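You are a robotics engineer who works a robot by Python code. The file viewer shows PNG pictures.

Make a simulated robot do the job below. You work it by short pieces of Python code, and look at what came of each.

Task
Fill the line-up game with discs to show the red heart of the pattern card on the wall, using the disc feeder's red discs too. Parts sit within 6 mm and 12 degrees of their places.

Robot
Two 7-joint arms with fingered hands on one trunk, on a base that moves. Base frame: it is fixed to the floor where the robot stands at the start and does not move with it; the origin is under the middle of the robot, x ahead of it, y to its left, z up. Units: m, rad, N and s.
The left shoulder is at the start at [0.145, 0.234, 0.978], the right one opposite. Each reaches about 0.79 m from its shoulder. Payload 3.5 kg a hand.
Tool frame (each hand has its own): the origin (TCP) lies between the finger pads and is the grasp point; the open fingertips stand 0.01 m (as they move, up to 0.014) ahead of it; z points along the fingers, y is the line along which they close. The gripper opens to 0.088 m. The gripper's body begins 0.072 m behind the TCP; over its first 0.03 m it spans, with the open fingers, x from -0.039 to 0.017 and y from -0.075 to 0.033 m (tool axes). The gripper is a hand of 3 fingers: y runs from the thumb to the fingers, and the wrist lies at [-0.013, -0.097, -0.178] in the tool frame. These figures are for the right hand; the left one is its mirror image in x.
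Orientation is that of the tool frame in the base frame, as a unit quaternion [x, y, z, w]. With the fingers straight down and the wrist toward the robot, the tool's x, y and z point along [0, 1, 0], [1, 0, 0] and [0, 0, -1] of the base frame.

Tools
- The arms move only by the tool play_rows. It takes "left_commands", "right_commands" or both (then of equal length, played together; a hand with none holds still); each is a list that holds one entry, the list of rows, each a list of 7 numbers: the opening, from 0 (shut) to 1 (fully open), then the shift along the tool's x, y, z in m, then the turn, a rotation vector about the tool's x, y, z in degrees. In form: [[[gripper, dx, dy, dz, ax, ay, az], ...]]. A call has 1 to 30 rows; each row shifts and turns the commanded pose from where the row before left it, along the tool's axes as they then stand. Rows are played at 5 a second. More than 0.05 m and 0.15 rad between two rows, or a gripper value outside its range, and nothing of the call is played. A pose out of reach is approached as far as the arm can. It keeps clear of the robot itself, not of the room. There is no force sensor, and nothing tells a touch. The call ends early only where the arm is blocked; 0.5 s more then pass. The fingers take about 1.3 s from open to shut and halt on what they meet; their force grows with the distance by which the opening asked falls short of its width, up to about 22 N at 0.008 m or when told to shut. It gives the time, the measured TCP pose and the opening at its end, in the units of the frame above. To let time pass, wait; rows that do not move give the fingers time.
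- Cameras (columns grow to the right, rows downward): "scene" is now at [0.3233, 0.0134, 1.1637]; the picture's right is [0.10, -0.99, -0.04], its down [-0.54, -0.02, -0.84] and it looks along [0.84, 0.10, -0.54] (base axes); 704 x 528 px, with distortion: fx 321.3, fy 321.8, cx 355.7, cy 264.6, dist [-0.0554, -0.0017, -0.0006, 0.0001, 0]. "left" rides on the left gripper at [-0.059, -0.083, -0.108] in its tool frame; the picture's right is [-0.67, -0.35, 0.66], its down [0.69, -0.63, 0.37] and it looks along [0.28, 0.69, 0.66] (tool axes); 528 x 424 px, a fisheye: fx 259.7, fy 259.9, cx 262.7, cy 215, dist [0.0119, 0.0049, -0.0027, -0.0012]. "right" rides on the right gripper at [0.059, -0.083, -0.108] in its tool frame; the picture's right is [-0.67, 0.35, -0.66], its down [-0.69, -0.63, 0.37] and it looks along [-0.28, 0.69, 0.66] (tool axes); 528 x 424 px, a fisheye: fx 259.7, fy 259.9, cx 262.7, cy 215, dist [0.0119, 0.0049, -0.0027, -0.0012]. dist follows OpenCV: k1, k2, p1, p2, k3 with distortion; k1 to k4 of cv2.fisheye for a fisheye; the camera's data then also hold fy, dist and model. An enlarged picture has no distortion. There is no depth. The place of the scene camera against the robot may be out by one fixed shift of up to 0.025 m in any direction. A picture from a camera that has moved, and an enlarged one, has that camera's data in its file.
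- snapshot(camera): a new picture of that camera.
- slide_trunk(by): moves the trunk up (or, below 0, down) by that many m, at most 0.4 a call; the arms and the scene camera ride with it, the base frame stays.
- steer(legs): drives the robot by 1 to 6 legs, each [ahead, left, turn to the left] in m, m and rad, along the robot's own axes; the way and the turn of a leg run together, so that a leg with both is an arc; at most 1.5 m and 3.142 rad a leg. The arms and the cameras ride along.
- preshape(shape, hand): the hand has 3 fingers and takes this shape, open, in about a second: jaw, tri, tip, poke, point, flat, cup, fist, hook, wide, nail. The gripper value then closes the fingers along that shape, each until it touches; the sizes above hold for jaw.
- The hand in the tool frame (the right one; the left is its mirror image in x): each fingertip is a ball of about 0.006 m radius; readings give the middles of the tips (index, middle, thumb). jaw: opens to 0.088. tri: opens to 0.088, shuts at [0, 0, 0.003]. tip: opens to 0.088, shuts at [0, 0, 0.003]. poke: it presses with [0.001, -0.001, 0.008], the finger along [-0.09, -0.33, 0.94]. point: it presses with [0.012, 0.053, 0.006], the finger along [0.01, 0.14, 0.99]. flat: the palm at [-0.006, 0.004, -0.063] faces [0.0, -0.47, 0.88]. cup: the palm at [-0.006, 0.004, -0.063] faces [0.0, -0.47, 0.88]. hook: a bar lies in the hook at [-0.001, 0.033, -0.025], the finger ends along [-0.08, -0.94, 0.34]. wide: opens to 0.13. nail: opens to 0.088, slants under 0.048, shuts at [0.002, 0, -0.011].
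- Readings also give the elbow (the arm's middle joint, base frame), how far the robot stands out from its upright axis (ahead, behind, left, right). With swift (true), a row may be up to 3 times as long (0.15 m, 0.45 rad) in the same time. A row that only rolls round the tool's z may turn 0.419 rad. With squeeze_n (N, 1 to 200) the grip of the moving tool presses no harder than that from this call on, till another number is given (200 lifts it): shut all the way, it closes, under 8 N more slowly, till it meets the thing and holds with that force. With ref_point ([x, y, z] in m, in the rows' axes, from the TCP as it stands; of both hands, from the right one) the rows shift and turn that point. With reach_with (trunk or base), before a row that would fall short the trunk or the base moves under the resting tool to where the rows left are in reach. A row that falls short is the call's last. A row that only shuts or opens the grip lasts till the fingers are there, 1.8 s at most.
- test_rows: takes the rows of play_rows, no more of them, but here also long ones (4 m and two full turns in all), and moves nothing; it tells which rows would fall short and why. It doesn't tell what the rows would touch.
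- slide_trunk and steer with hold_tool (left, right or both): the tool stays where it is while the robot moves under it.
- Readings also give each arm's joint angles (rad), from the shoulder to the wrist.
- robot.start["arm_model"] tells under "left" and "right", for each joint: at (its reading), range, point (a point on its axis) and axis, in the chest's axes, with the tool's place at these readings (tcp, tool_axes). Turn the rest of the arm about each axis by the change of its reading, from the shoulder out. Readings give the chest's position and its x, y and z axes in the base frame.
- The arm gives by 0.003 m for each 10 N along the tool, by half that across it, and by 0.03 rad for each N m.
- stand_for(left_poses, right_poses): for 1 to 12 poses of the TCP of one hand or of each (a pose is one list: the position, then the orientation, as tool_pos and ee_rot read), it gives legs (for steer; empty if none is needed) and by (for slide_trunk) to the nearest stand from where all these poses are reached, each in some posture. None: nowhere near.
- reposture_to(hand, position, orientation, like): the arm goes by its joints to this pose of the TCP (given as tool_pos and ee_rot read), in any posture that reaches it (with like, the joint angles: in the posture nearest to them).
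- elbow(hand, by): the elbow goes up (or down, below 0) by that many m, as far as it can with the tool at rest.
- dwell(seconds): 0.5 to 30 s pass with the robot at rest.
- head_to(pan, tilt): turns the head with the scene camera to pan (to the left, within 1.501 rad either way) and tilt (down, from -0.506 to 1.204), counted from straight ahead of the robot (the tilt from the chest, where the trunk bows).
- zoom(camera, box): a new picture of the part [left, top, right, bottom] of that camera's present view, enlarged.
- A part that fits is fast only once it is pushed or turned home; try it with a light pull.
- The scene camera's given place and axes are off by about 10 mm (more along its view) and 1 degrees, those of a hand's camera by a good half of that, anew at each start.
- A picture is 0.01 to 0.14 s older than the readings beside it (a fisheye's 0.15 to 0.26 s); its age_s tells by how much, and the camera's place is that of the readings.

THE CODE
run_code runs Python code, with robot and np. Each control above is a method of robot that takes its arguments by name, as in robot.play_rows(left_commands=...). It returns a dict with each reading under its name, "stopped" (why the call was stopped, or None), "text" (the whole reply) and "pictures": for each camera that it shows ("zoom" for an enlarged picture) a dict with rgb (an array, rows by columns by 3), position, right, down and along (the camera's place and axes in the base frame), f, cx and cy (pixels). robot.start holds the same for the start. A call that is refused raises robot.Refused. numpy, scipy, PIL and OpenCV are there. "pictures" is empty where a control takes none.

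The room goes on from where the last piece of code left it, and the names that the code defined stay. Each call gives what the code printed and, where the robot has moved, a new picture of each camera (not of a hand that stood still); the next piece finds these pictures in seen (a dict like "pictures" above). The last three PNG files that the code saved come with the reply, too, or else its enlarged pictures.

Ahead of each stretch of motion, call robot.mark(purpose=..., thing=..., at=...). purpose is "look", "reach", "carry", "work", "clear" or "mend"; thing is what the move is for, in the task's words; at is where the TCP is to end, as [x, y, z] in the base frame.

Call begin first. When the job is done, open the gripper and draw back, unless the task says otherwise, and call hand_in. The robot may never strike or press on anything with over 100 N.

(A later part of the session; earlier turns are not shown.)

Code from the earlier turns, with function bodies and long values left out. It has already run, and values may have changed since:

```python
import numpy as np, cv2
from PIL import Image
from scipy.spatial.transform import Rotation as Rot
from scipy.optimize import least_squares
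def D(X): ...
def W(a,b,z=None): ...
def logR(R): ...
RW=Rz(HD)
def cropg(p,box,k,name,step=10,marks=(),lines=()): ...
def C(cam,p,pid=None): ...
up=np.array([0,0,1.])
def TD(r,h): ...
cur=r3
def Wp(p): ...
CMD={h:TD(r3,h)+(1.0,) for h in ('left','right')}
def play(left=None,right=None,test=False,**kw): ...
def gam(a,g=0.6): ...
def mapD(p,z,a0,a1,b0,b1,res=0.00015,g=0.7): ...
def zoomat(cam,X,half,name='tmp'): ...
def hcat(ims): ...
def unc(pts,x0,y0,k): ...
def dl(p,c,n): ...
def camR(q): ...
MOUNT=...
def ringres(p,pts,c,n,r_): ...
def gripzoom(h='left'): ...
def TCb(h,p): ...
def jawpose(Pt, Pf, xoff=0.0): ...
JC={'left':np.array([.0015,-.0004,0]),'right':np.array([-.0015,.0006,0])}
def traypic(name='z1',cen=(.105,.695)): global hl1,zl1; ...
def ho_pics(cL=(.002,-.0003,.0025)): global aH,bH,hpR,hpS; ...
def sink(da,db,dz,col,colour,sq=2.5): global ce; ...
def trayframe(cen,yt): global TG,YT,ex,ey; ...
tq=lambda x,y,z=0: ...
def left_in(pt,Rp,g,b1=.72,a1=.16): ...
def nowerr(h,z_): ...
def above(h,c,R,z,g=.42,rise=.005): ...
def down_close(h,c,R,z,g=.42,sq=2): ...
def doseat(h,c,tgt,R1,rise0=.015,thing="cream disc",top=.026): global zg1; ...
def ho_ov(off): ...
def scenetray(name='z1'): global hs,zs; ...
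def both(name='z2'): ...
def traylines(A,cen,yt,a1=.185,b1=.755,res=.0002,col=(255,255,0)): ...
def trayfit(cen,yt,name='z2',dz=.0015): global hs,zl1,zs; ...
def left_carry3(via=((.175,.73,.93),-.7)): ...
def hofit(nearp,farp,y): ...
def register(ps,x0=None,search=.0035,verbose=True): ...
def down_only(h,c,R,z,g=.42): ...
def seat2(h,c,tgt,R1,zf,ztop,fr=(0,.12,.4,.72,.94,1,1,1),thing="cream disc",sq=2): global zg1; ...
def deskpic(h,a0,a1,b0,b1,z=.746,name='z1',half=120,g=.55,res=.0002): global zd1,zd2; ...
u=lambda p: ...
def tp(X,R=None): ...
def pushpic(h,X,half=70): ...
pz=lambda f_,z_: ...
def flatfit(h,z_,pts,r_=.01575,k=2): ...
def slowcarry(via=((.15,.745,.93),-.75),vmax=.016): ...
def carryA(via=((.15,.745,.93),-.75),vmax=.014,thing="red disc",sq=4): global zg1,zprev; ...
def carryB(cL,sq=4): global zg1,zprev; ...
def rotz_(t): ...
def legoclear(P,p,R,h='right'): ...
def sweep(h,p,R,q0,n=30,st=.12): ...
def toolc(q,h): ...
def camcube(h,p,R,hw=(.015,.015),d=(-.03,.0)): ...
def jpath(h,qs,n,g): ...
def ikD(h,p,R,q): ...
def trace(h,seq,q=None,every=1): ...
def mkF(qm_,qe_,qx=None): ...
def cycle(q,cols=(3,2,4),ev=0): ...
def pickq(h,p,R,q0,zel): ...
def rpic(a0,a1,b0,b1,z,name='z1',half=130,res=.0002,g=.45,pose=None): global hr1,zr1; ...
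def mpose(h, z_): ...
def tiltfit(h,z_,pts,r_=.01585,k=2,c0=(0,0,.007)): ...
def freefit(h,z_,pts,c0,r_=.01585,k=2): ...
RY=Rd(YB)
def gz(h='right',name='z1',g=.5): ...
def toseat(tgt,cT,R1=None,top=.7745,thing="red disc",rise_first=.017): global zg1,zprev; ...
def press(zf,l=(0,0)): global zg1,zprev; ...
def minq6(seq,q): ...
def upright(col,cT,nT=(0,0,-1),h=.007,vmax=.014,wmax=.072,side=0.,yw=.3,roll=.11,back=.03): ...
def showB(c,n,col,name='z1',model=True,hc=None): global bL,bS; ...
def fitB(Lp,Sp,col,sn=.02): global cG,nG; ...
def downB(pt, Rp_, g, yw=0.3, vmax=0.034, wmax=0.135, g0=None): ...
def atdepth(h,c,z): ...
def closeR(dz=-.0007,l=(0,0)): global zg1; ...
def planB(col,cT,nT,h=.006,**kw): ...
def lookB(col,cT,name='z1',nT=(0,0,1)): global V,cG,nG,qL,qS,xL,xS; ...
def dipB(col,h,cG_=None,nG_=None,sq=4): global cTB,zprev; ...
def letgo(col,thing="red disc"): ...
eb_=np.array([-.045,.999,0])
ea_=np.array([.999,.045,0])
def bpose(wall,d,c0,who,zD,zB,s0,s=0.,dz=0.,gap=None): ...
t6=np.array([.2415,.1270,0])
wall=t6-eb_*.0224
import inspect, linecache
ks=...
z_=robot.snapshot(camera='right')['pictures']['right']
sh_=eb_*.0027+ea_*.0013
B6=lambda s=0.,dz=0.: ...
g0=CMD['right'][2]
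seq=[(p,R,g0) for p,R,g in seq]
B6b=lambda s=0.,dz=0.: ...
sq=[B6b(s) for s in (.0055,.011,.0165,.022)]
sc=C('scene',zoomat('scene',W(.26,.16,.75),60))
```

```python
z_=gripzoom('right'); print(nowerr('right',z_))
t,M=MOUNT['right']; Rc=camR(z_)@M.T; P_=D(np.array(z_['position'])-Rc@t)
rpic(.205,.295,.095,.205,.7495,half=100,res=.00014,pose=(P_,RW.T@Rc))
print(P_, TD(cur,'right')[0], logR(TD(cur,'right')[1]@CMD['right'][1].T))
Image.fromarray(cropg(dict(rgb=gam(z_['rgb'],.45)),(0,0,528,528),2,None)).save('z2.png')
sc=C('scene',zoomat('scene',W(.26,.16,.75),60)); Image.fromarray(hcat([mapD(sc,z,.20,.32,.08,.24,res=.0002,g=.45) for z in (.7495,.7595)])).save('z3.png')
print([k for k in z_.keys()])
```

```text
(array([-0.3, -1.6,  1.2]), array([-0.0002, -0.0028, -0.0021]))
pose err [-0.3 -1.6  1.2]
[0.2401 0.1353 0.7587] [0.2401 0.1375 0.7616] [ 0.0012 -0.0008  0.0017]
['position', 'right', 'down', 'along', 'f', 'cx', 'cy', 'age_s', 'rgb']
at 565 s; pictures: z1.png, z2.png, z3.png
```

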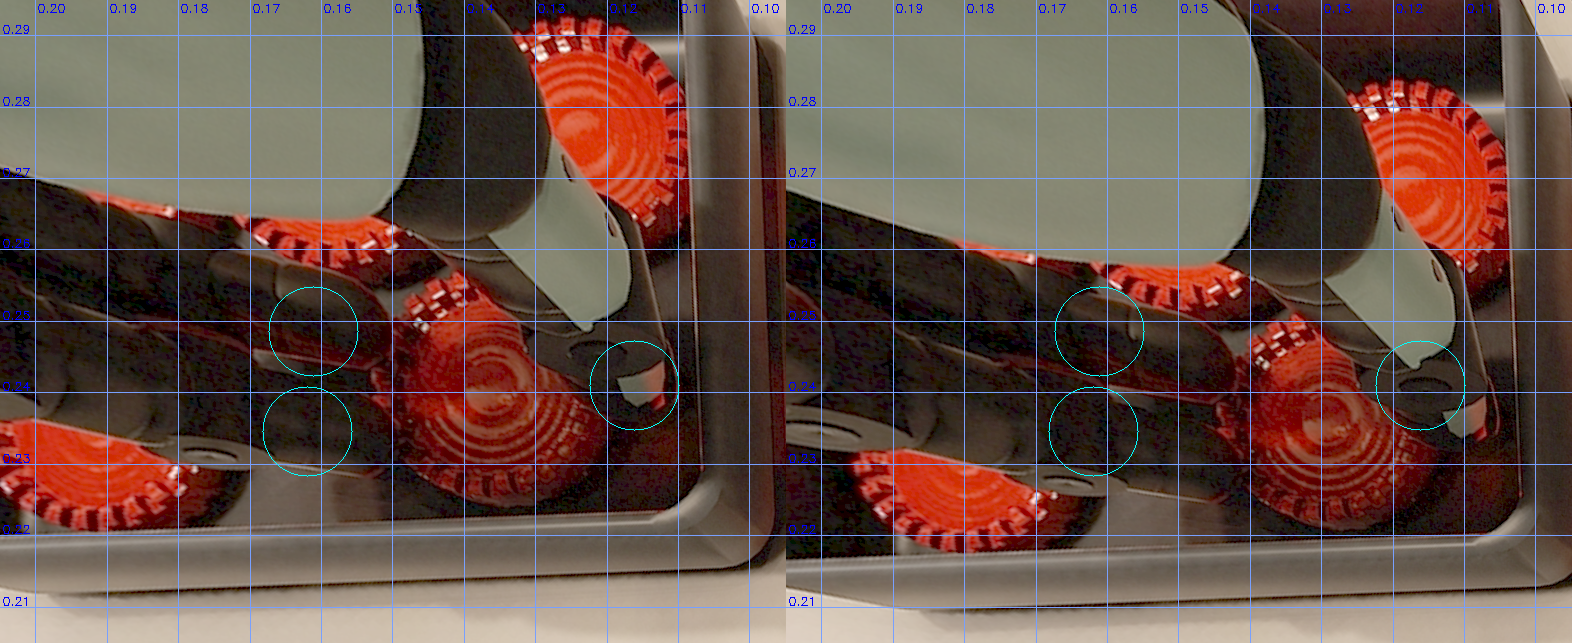

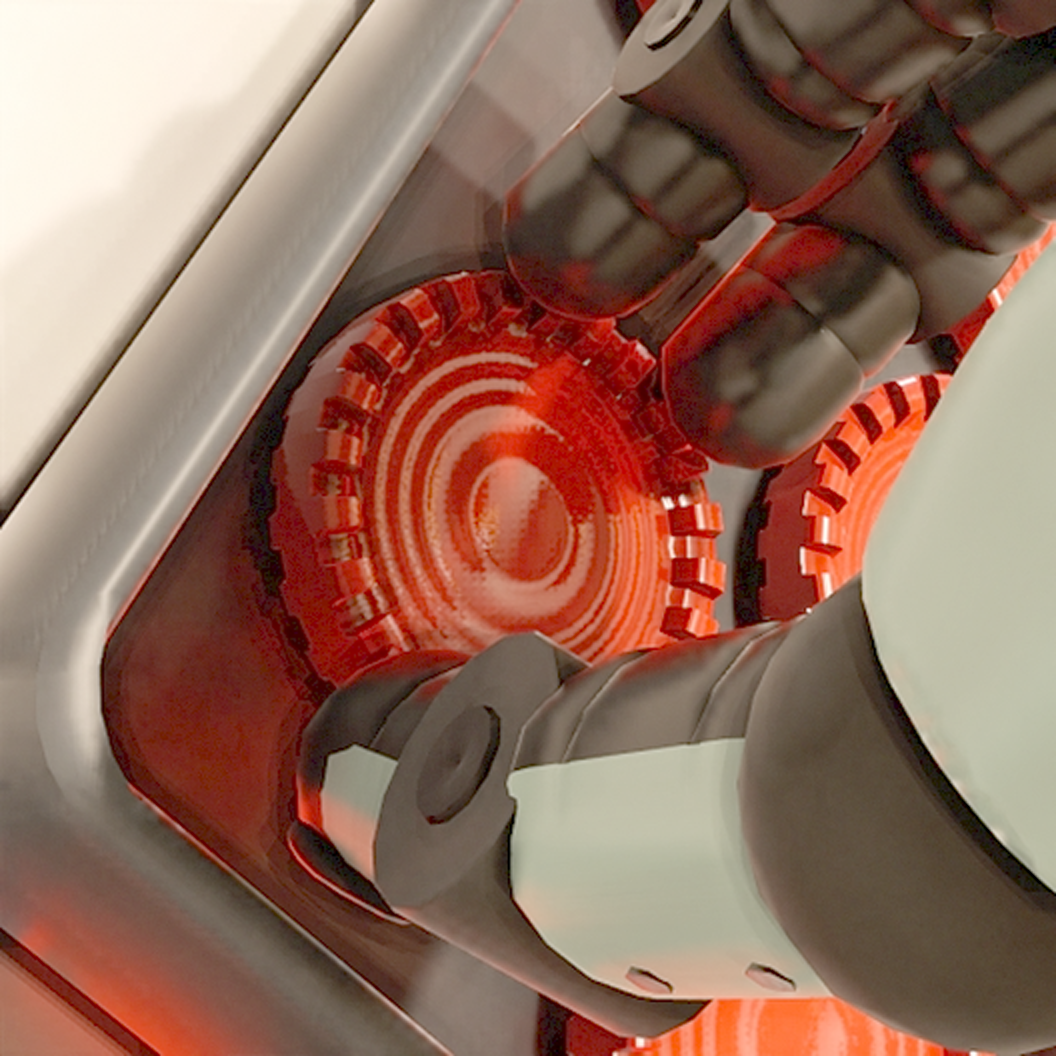

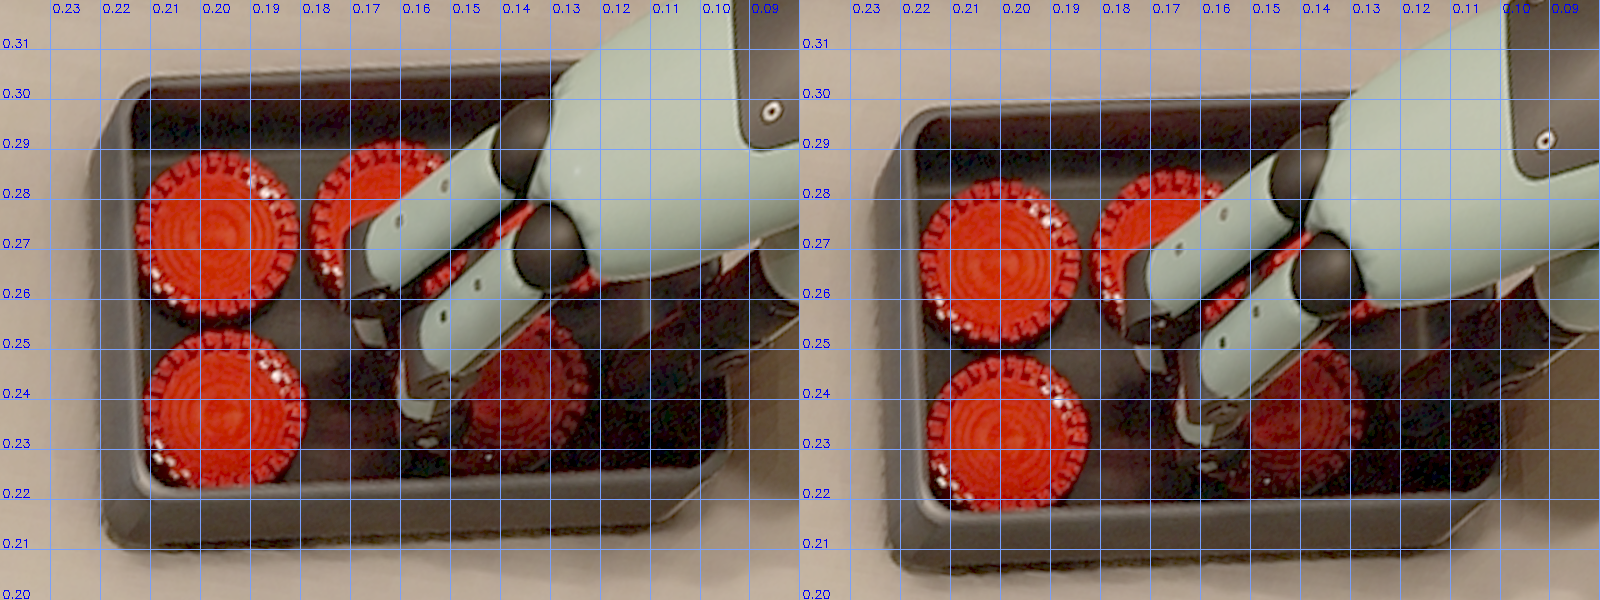

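```python
p,R,g=CMD['right']
t6b=np.array([.2410,.1370,0]); 
def B2(sf,st,dz=0.): 
    return jawpose(np.array([.2420,.1152,.7570+dz])+eb_*st,np.array([.2410,.1385,.7540+dz])+eb_*sf,-.002)
a0=B2(0,0,.0035); a1=B2(0,0,.001); a2=B2(0,0); a4=B2(.0072,.0014); a3=((a2[0]+a4[0])/2,a2[1],a2[2])
robot.mark(purpose="mend", thing="red disc, slid a little farther from the tray's wall", at=Wp(a4[0]))
seq=[(p+up*.0035,R,g),(p+up*.0048+(a0[0]-p)*np.array([.3,.3,0]),R,g),a0,a1,a2,a3,a4]
print([ (np.round(s_[0],4),round(s_[2],3)) for s_ in seq])
play(right=seq,squeeze_n=8)
def restpic(*box,z=.7495,half=100,res=.00014,name='z1'):
    z_=gripzoom('right'); t,M=MOUNT['right']; Rc=camR(z_)@M.T; P_=D(np.array(z_['position'])-Rc@t)
    rpic(*box,z,name=name,half=half,res=res,pose=(P_,RW.T@Rc))
def scmap(name='z3',box=(.20,.32,.08,.24)):
    sc=C('scene',zoomat('scene',W((box[0]+box[1])/2,(box[2]+box[3])/2,.75),60)); Image.fromarray(hcat([mapD(sc,z,*box,res=.0002,g=.45) for z in (.7495,.7595)])).save(name+'.png')
restpic(.205,.295,.095,.205); scmap(); print(cur['right_fingertips'])
```

```text
[(array([0.2403, 0.1369, 0.7609]), 0.295), (array([0.2401, 0.134 , 0.7622]), 0.295), (array([0.2395, 0.1271, 0.762 ]), 0.123), (array([0.2395, 0.1271, 0.7595]), 0.123), (array([0.2395, 0.1271, 0.7585]), 0.123), (array([0.2394, 0.1293, 0.7585]), 0.123), (array([0.2393, 0.1314, 0.7585]), 0.189)]
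right t=567.2 [0.2391 0.1298 0.7608] err [-0.2 -1.6  2.3] open 0.014 tips [0.0042, 0.0125, 0.0029] [-0.0003, -0.0134, 0.0019] q [ 1.02  0.96 -1.43  1.17 -1.29  1.07  1.24]
pose err [ 2.1 -0.7  0.6]
[[0.0042, 0.0125, 0.0029], [-0.0085, 0.0141, 0.003], [-0.0003, -0.0134, 0.0019]]
at 567 s; pictures: scene, right, z1.png, z3.png
```

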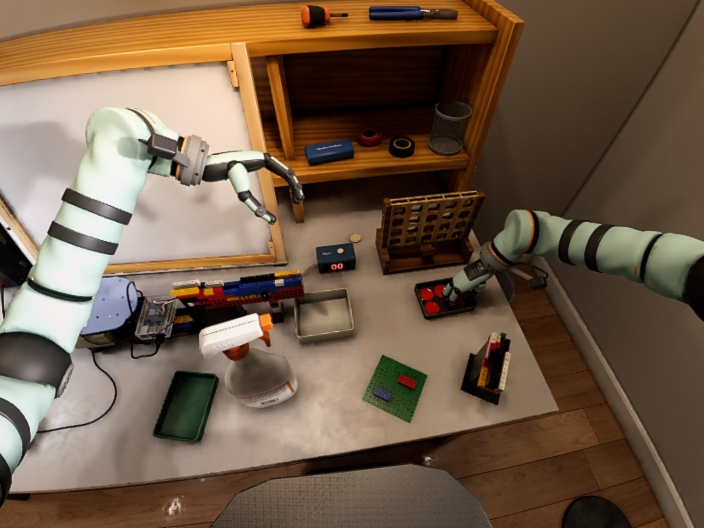

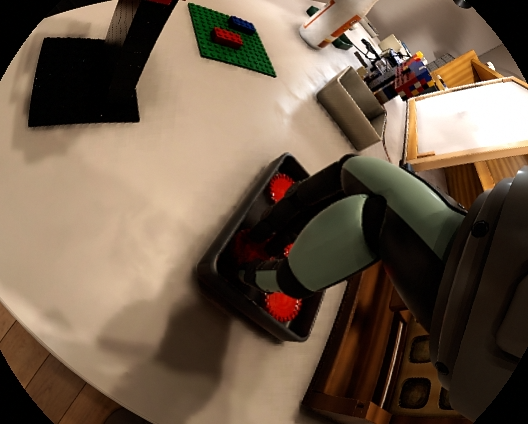

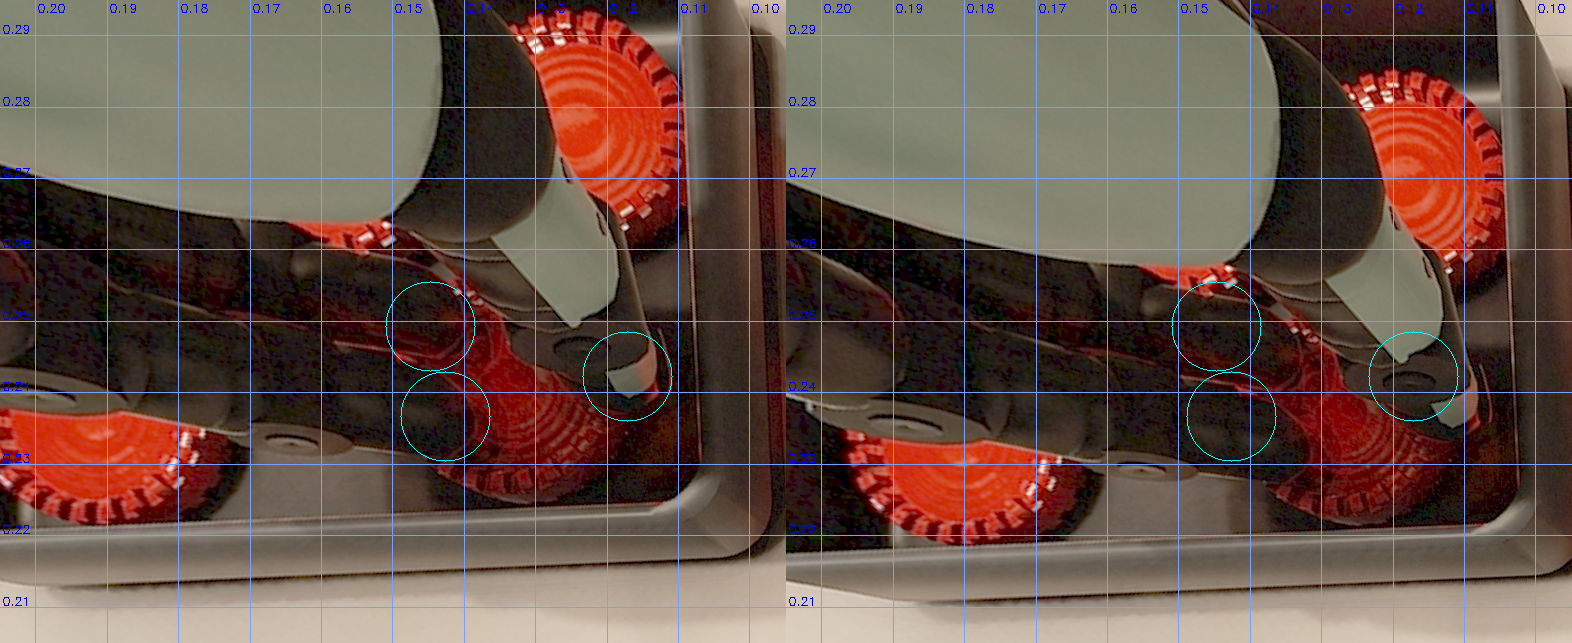

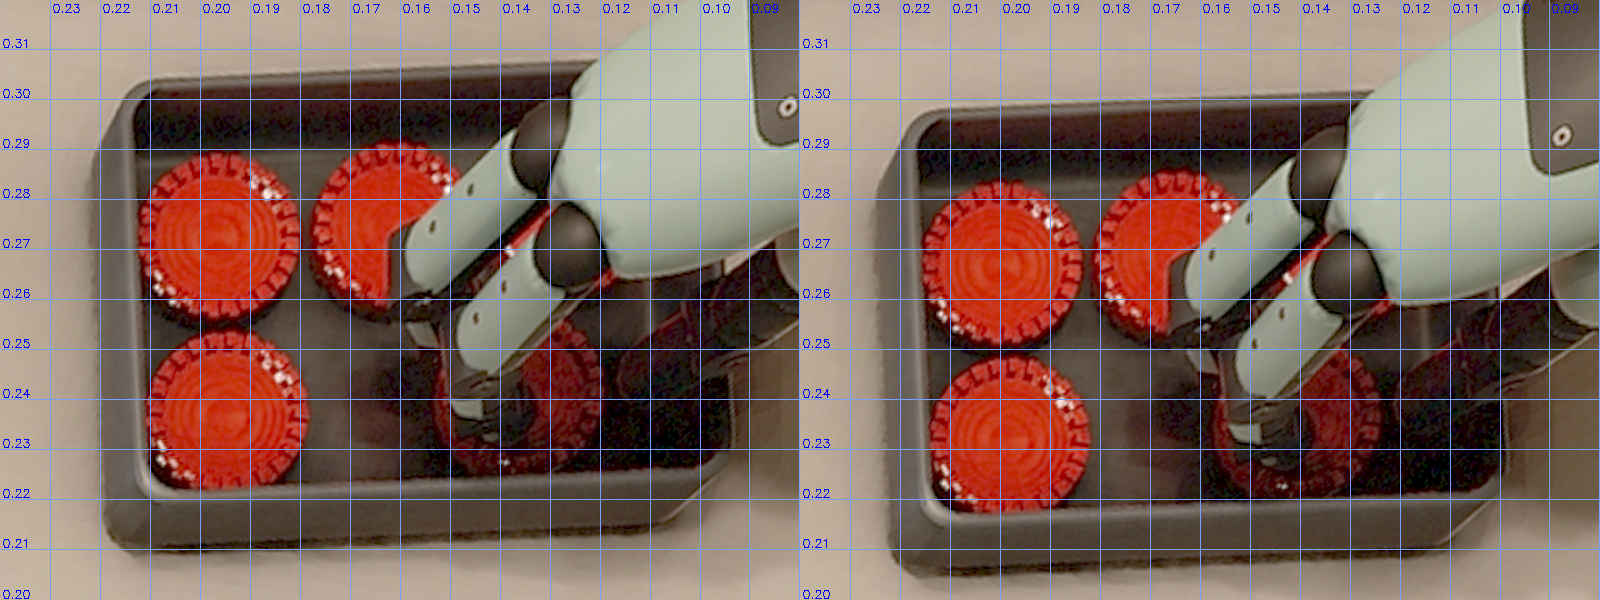

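```python
p,R,g=CMD['right']
sc0=zoomat('scene',W(.26,.16,.75),60)
play(right=[(p+eb_*.0025-up*.0003,R,g),(p+eb_*.005-up*.0003,R,g)],squeeze_n=8)
restpic(.205,.295,.095,.205); scmap(); print(cur['right_fingertips'])
```

```text
right t=568.4 [0.2403 0.1353 0.7614] err [ 1.3 -1.   3.2] open 0.0146 tips [0.0048, 0.0128, 0.0032] [-0.0007, -0.015, 0.0031] q [ 1.02  0.96 -1.43  1.18 -1.29  1.07  1.25]
pose err [ 2.3 -1.3  3.2]
[[0.0048, 0.0128, 0.0032], [-0.009, 0.0149, 0.0043], [-0.0007, -0.015, 0.0031]]
at 568 s; pictures: scene, right, z1.png, z3.png
```

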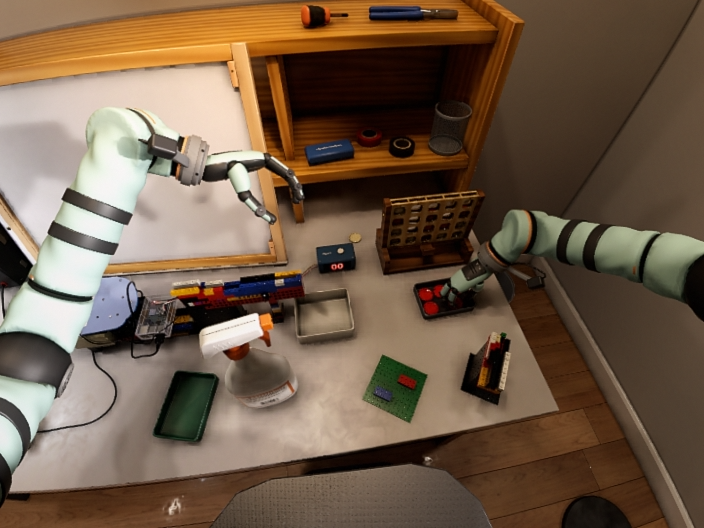

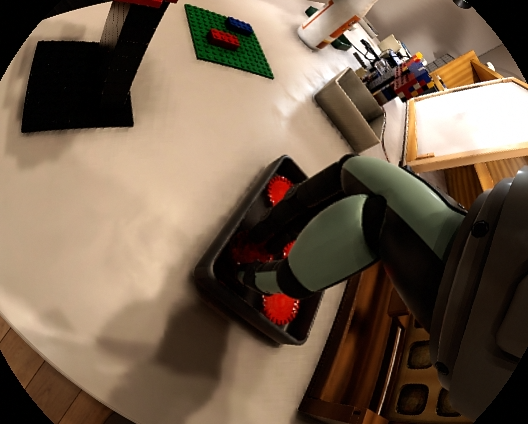

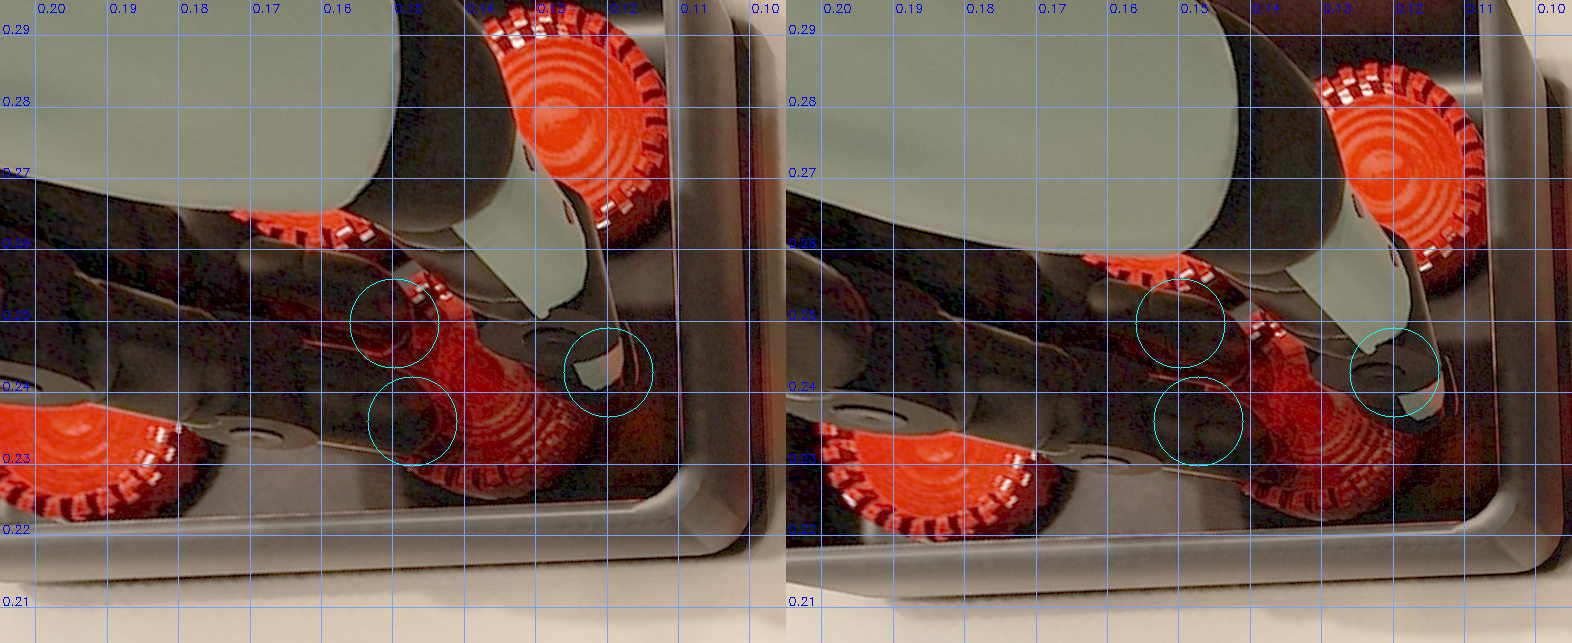

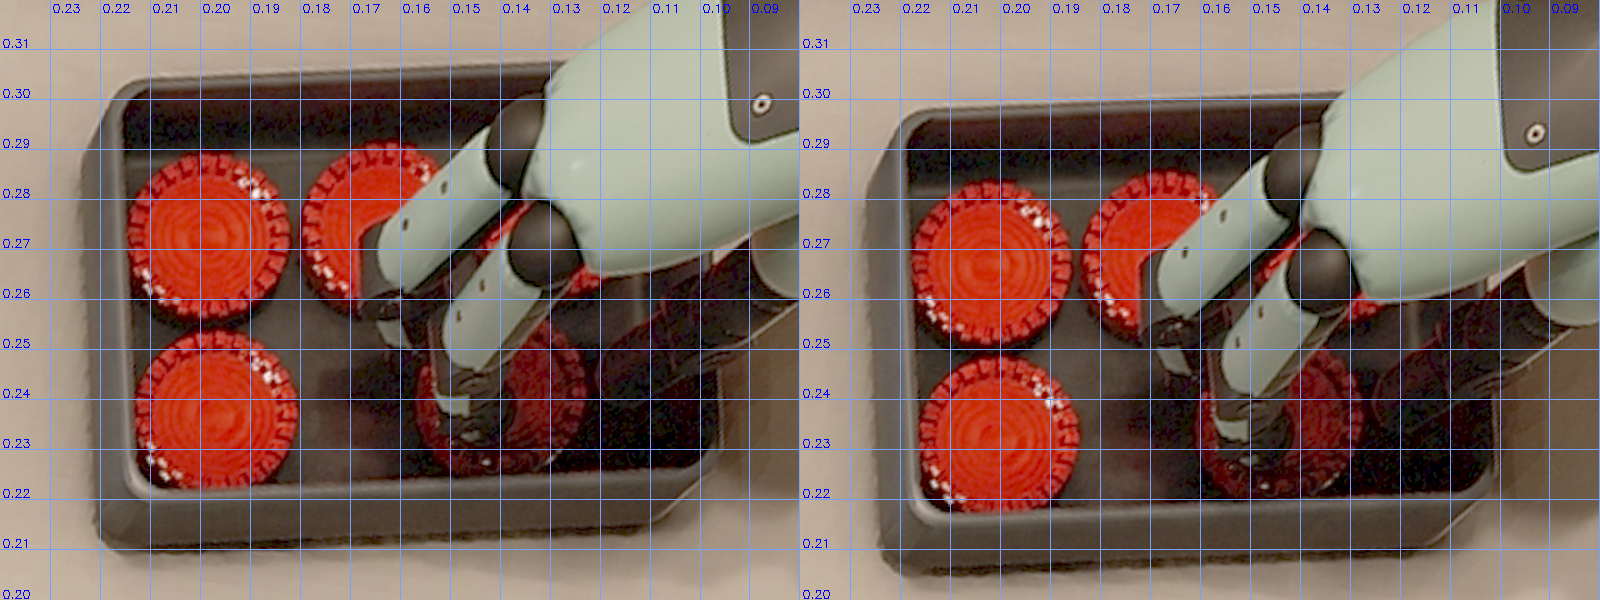

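```python
p,R,g=CMD['right']; hw=.0064+.0435*g
Pf=p+R@np.array([-.002,hw,.003]); Pt=p+R@np.array([-.002,-hw,.003]); print(Pf,Pt)
b1=jawpose(np.array([*Pt[:2],.7556]),np.array([*Pf[:2],.7546]),-.002); b1=(b1[0],b1[1],g)
b2=jawpose(np.array([*Pt[:2],.7552])-eb_*.0042,np.array([*Pf[:2],.7546])+eb_*.0062,-.002)
print(b1[0],b2[0],b2[2])
play(right=[b1,(b2[0],b2[1],g),b2],squeeze_n=12)
restpic(.205,.295,.095,.205); scmap(); print(cur['right_fingertips'])
```

```text
[0.2405 0.1507 0.7537] [0.2417 0.1216 0.7567]
[0.2391 0.1362 0.7581] [0.239  0.1371 0.7579] 0.30719761638096754
right t=570.0 [0.2385 0.1376 0.76  ] err [-0.6  0.5  2.1] open 0.0274 tips [0.0053, 0.0196, 0.0034] [-0.0003, -0.0203, 0.0034] q [ 0.98  0.95 -1.38  1.13 -1.22  1.12  1.13]
pose err [-0.1 -0.5  1.9]
[[0.0053, 0.0196, 0.0034], [-0.0095, 0.0224, 0.0031], [-0.0003, -0.0203, 0.0034]]
at 570 s; pictures: scene, right, z1.png, z3.png
```

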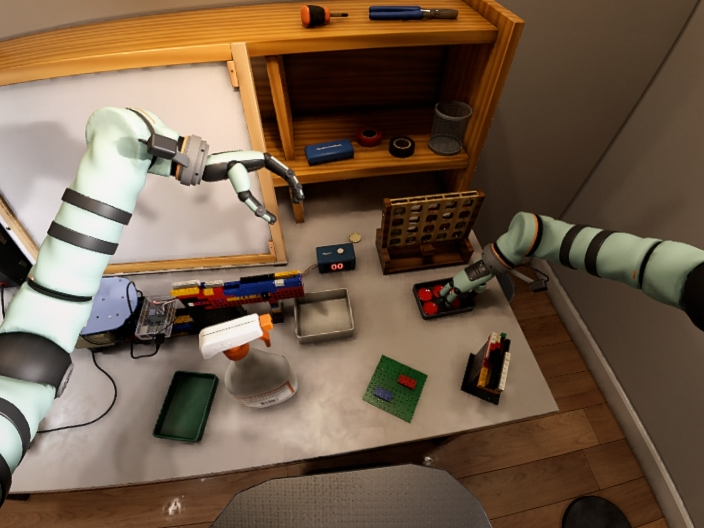

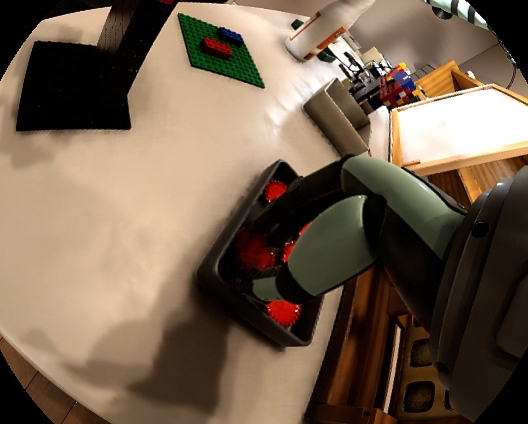

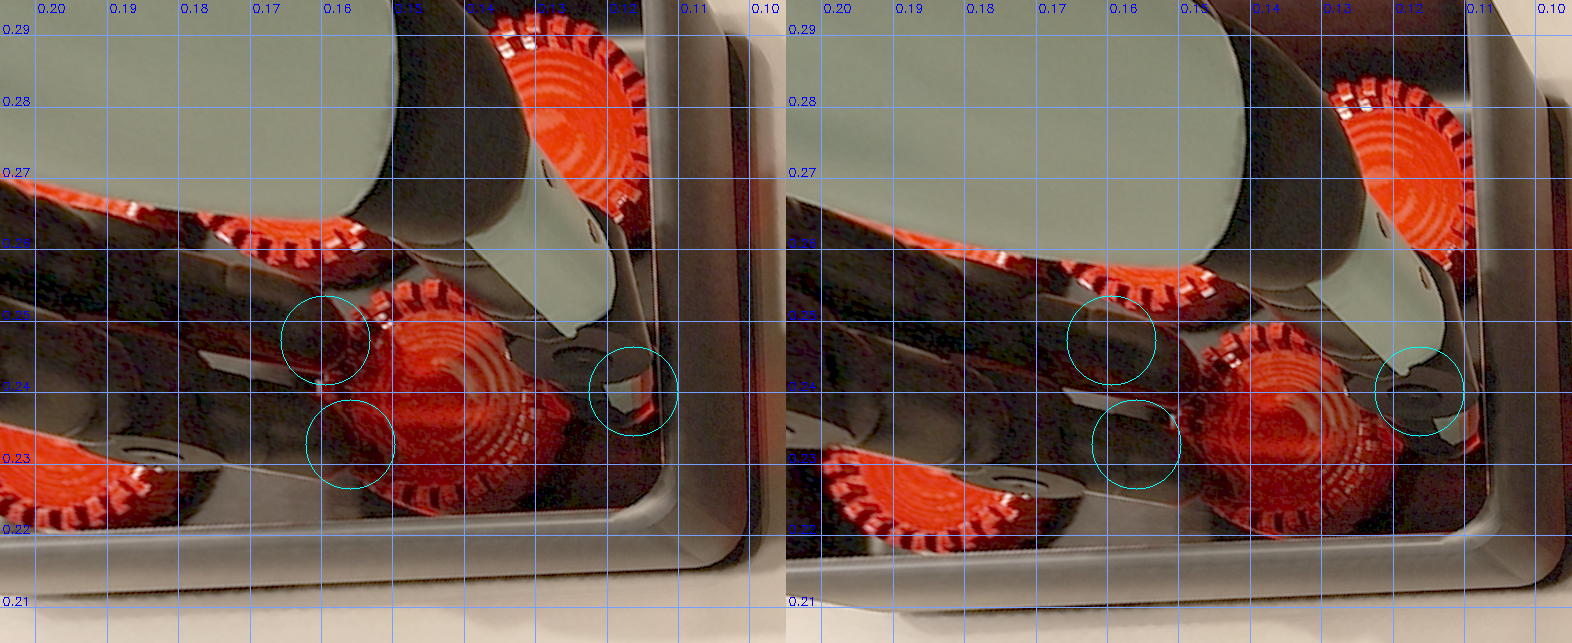

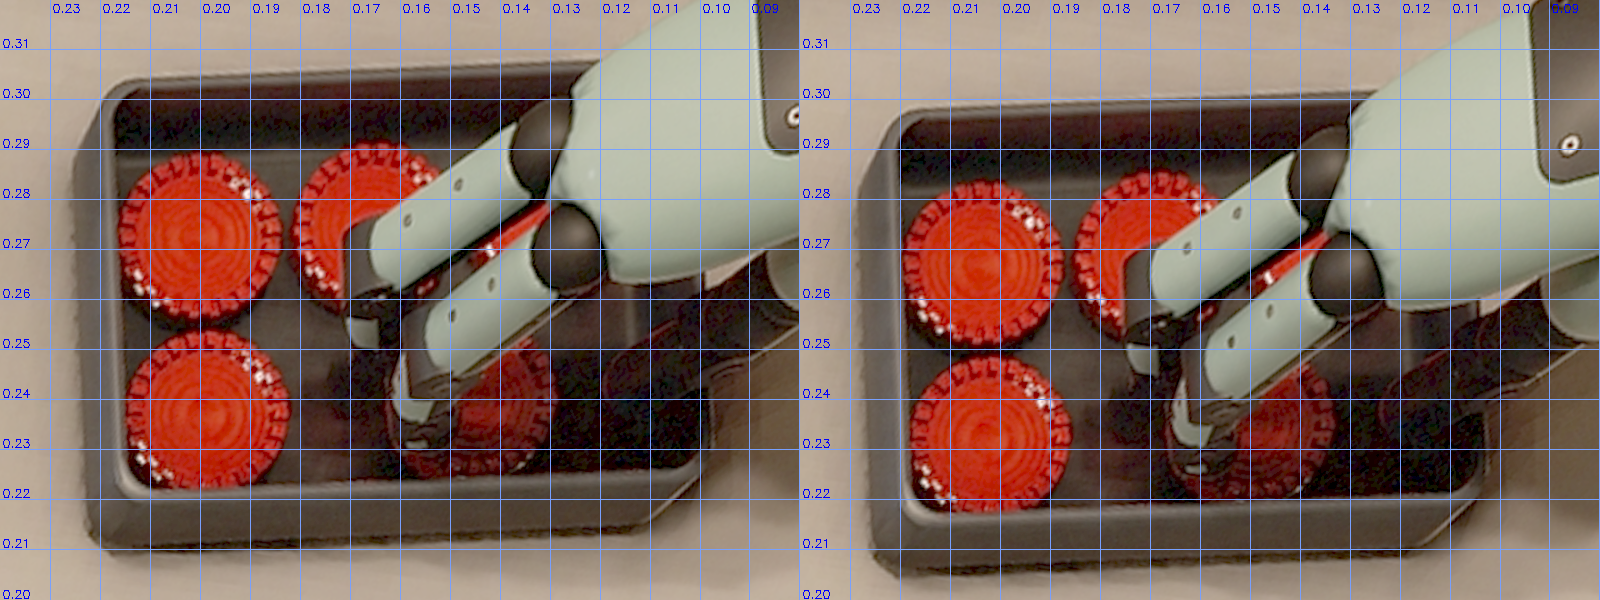

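```python
c=np.array([.2388,.1455,0])
robot.mark(purpose="reach", thing="red disc in the black tray", at=Wp((c[0],c[1],.7525)))
p,R,g=CMD['right']; pg=np.array([c[0],c[1],.7605])-RY@JC['right']
Rm=Rot.from_matrix([R,RY]).mean().as_matrix()
seq=[(p+up*.0045,R,g),(np.array([*((p+pg)/2)[:2],.7645]),Rm,g),(np.array([*pg[:2],.7635]),RY,.41),(pg,RY,.41)]
print(np.round([s_[0] for s_ in seq],4),np.round(logR(RY@R.T),3))
play(right=seq,squeeze_n=12)
zg1=gz(); restpic(.205,.295,.095,.205,name='z2')
```

```text
[[0.239  0.1371 0.7624]
 [0.2382 0.141  0.7645]
 [0.2373 0.1448 0.7635]
 [0.2373 0.1448 0.7605]] [0.015 0.001 0.015]
right t=571.3 [0.2389 0.1442 0.7614] err [ 1.5 -0.6  0.9] open 0.0351 tips [0.0049, 0.0237, 0.0037] [-0.0014, -0.025, 0.003] q [ 0.98  0.94 -1.37  1.14 -1.21  1.12  1.12]
(array([ 2.6, -2.2, -0.5]), array([-0.0034, -0.0034,  0.0017])) [[0.0049, 0.0237, 0.0037], [-0.0092, 0.0243, 0.0032], [-0.0014, -0.025, 0.003]]
pose err [ 2.6 -2.2 -0.5]
at 571 s; pictures: scene, right, z1.png, z2.png
```

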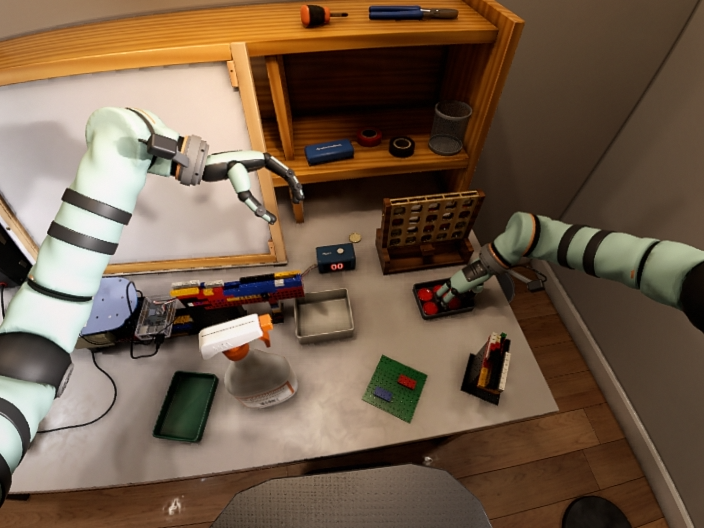

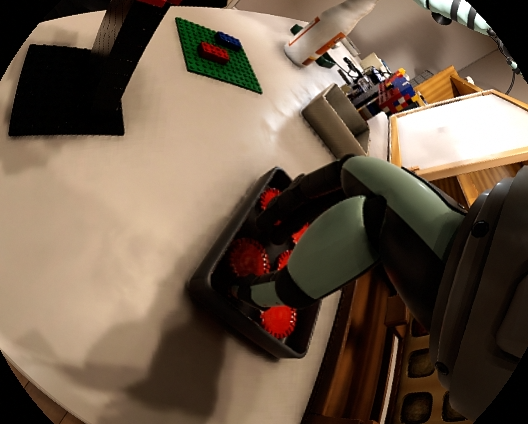

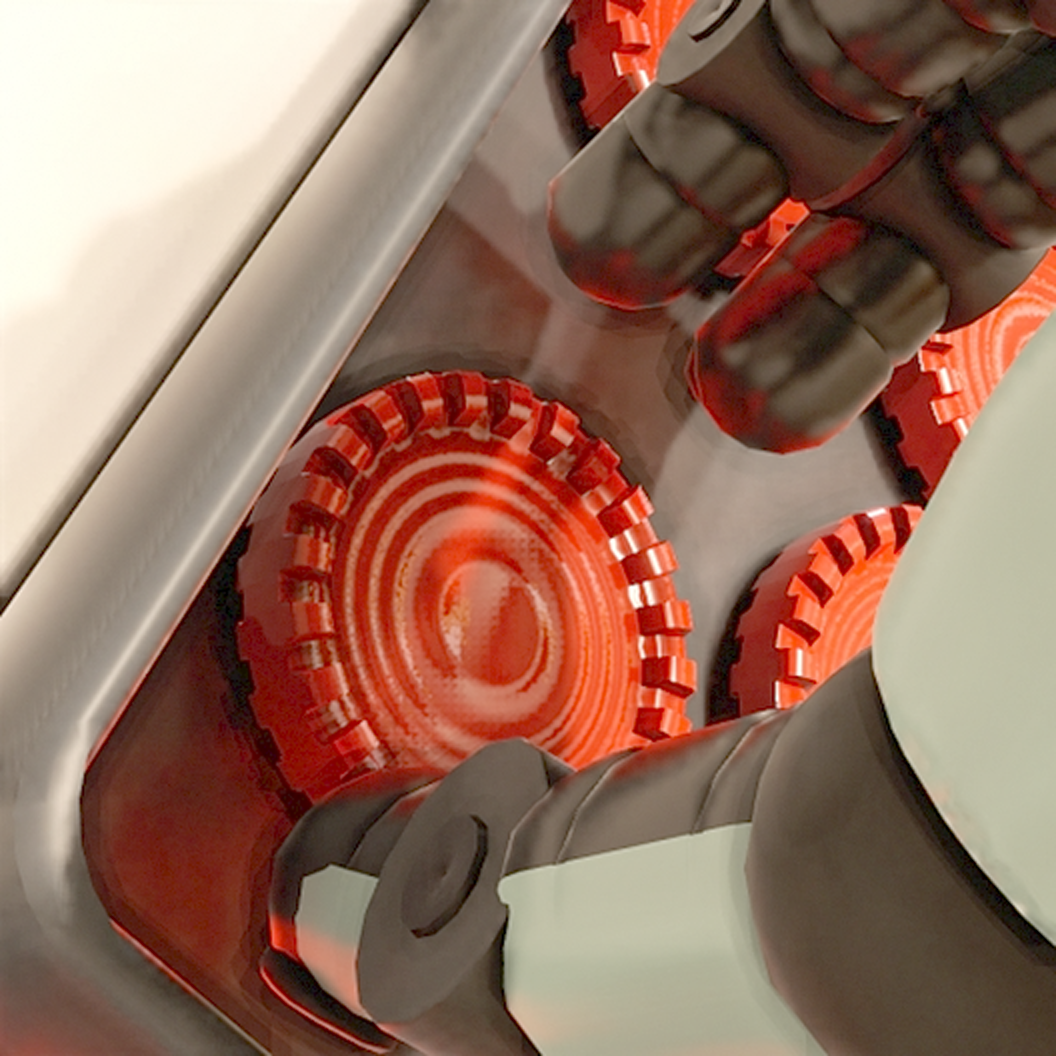

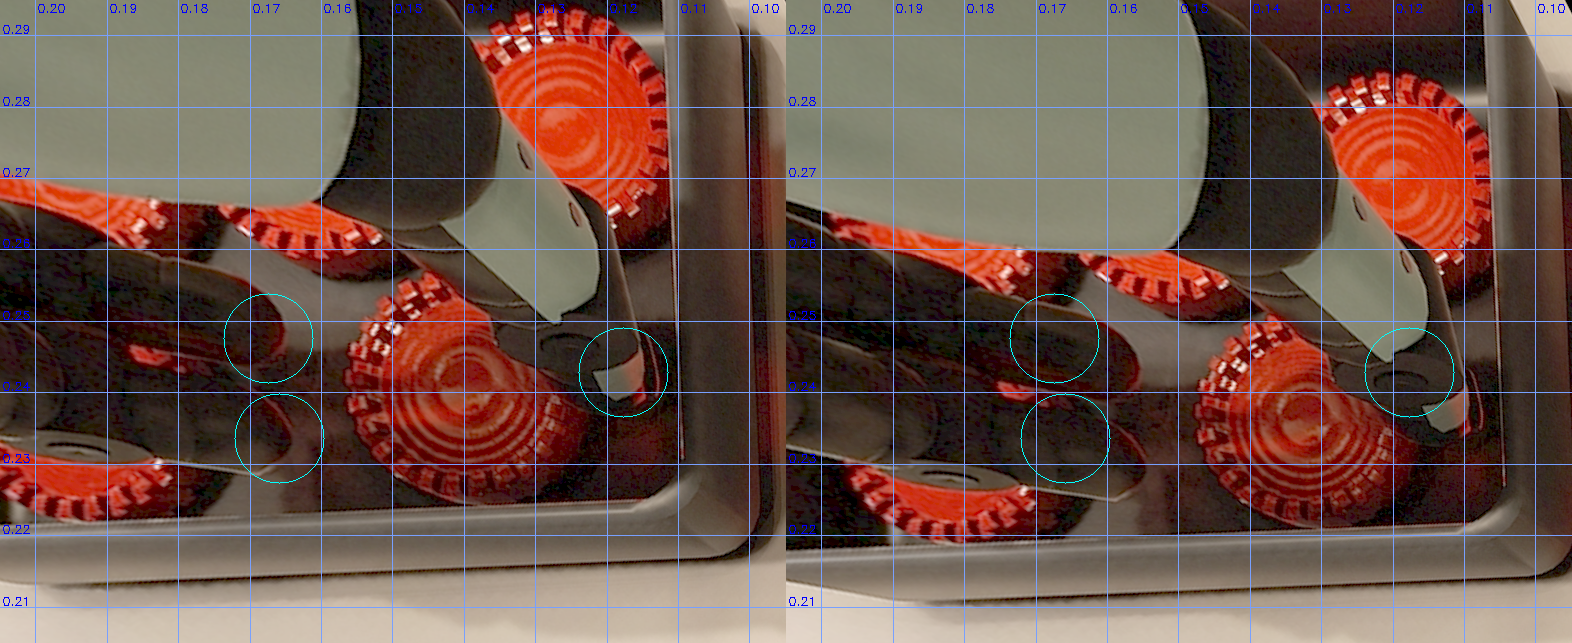

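```python
pts=[(455,372),(505,378),(560,402),(612,447),(650,495),(674,555),(692,620),(695,675),(690,720),(282,590),(288,515),(308,462),(345,420),(395,385),(292,660),(310,712),(335,757)]
cT,nT=tiltfit('right',zg1,pts)
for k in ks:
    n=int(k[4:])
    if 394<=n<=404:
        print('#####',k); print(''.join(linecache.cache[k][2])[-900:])
```

```text
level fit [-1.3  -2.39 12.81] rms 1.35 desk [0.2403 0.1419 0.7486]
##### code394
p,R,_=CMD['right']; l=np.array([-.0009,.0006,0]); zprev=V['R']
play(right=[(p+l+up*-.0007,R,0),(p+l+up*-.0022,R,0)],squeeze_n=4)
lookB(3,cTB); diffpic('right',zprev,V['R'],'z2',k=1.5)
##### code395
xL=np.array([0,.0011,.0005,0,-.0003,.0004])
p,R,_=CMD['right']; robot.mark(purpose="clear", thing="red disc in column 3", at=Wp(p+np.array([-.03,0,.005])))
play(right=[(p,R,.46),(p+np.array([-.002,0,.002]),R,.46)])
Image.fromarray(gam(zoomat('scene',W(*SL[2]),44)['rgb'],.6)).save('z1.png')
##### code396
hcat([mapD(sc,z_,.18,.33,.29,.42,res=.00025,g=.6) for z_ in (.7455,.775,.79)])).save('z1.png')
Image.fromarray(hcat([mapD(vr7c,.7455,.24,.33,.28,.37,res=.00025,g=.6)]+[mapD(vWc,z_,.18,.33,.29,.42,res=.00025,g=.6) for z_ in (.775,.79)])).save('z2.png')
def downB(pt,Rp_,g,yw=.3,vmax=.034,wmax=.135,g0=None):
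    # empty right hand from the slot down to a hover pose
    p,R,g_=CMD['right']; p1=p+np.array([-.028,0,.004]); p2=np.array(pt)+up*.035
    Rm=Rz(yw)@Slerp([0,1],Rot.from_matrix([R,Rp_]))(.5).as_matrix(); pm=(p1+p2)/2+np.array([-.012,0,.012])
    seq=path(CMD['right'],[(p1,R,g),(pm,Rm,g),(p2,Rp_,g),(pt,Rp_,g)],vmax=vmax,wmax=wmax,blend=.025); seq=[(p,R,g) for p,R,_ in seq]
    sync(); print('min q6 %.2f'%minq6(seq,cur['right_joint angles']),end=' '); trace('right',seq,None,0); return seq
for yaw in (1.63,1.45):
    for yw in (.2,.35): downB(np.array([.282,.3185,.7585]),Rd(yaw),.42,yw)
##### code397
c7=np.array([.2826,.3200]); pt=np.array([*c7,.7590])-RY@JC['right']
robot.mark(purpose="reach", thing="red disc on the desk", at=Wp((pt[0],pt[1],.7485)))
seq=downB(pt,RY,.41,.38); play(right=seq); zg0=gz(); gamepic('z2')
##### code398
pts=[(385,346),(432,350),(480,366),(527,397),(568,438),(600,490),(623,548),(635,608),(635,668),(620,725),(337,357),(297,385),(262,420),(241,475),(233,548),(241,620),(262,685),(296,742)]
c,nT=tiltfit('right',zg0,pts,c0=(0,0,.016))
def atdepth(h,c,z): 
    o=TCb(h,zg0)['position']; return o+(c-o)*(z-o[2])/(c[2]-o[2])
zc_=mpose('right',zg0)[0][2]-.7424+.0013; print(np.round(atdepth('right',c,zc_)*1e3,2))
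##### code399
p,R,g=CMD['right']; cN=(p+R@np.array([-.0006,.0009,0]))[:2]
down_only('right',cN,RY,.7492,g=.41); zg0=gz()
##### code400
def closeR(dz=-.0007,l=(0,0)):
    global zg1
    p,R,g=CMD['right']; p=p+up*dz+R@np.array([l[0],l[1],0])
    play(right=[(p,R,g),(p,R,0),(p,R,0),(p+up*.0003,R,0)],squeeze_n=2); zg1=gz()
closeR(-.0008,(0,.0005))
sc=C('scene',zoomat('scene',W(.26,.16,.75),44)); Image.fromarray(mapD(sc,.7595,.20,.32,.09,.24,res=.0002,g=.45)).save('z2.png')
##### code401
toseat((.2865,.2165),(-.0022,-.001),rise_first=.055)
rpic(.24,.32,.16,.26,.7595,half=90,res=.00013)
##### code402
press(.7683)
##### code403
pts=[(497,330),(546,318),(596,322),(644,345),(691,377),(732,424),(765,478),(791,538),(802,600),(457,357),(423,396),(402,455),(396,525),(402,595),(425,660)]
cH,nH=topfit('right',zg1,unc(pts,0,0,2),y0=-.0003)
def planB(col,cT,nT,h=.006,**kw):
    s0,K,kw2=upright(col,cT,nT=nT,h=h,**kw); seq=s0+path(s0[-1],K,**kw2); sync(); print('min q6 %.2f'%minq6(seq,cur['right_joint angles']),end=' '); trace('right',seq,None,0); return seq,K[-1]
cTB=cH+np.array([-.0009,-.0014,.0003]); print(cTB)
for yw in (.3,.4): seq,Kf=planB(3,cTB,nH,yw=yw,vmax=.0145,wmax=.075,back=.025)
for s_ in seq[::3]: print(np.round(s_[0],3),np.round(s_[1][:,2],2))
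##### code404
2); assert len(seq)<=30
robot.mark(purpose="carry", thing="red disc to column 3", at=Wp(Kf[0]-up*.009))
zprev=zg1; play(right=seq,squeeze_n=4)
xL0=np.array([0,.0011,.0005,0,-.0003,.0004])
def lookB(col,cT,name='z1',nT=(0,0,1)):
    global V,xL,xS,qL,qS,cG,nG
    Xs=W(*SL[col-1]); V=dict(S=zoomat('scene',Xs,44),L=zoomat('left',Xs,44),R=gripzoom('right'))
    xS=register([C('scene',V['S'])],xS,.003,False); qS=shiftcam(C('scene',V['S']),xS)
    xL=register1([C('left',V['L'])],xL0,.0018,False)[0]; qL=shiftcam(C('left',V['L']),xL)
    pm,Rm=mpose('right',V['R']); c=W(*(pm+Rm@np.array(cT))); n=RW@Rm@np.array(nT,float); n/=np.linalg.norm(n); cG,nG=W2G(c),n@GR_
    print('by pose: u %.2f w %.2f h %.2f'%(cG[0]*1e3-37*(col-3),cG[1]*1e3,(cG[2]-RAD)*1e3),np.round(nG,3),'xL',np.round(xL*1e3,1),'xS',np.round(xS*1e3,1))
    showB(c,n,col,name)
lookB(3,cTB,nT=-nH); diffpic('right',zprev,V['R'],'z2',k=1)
at 571 s; pictures: none, as the robot has not moved
```

```python
def zfit(h,z_,pts,zc,r_=.01585,k=2,show='z1'):
    q=TCb(h,z_); pm,Rm=mpose(h,z_); nT=Rm.T@up; dep=pm[2]-zc+.0013
    so=least_squares(lambda x:ringres(q,unc(pts,0,0,k),np.array([x[0],x[1],dep])+nT*.0029,nT,r_),[0,0],x_scale=1e-3,loss='soft_l1')
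    c=np.array([*so.x,dep]); print('fixed-depth fit',np.round(c*1e3,2),'rms %.2f'%np.sqrt((so.fun**2).mean()),'desk',np.round(pm+Rm@c,4))
    if show: Image.fromarray(cropg(dict(rgb=gam(z_['rgb'],.5)),(0,0,528,528),2,None,lines=dl(q,c,nT))).save(show+'.png')
    return c
cT=zfit('right',zg1,pts[:9]+[(395,385),(350,415)],.7467)
```

```text
fixed-depth fit [-2.68 -0.13 15.29] rms 0.74 desk [0.2421 0.1434 0.7454]
at 571 s; pictures: z1.png
```

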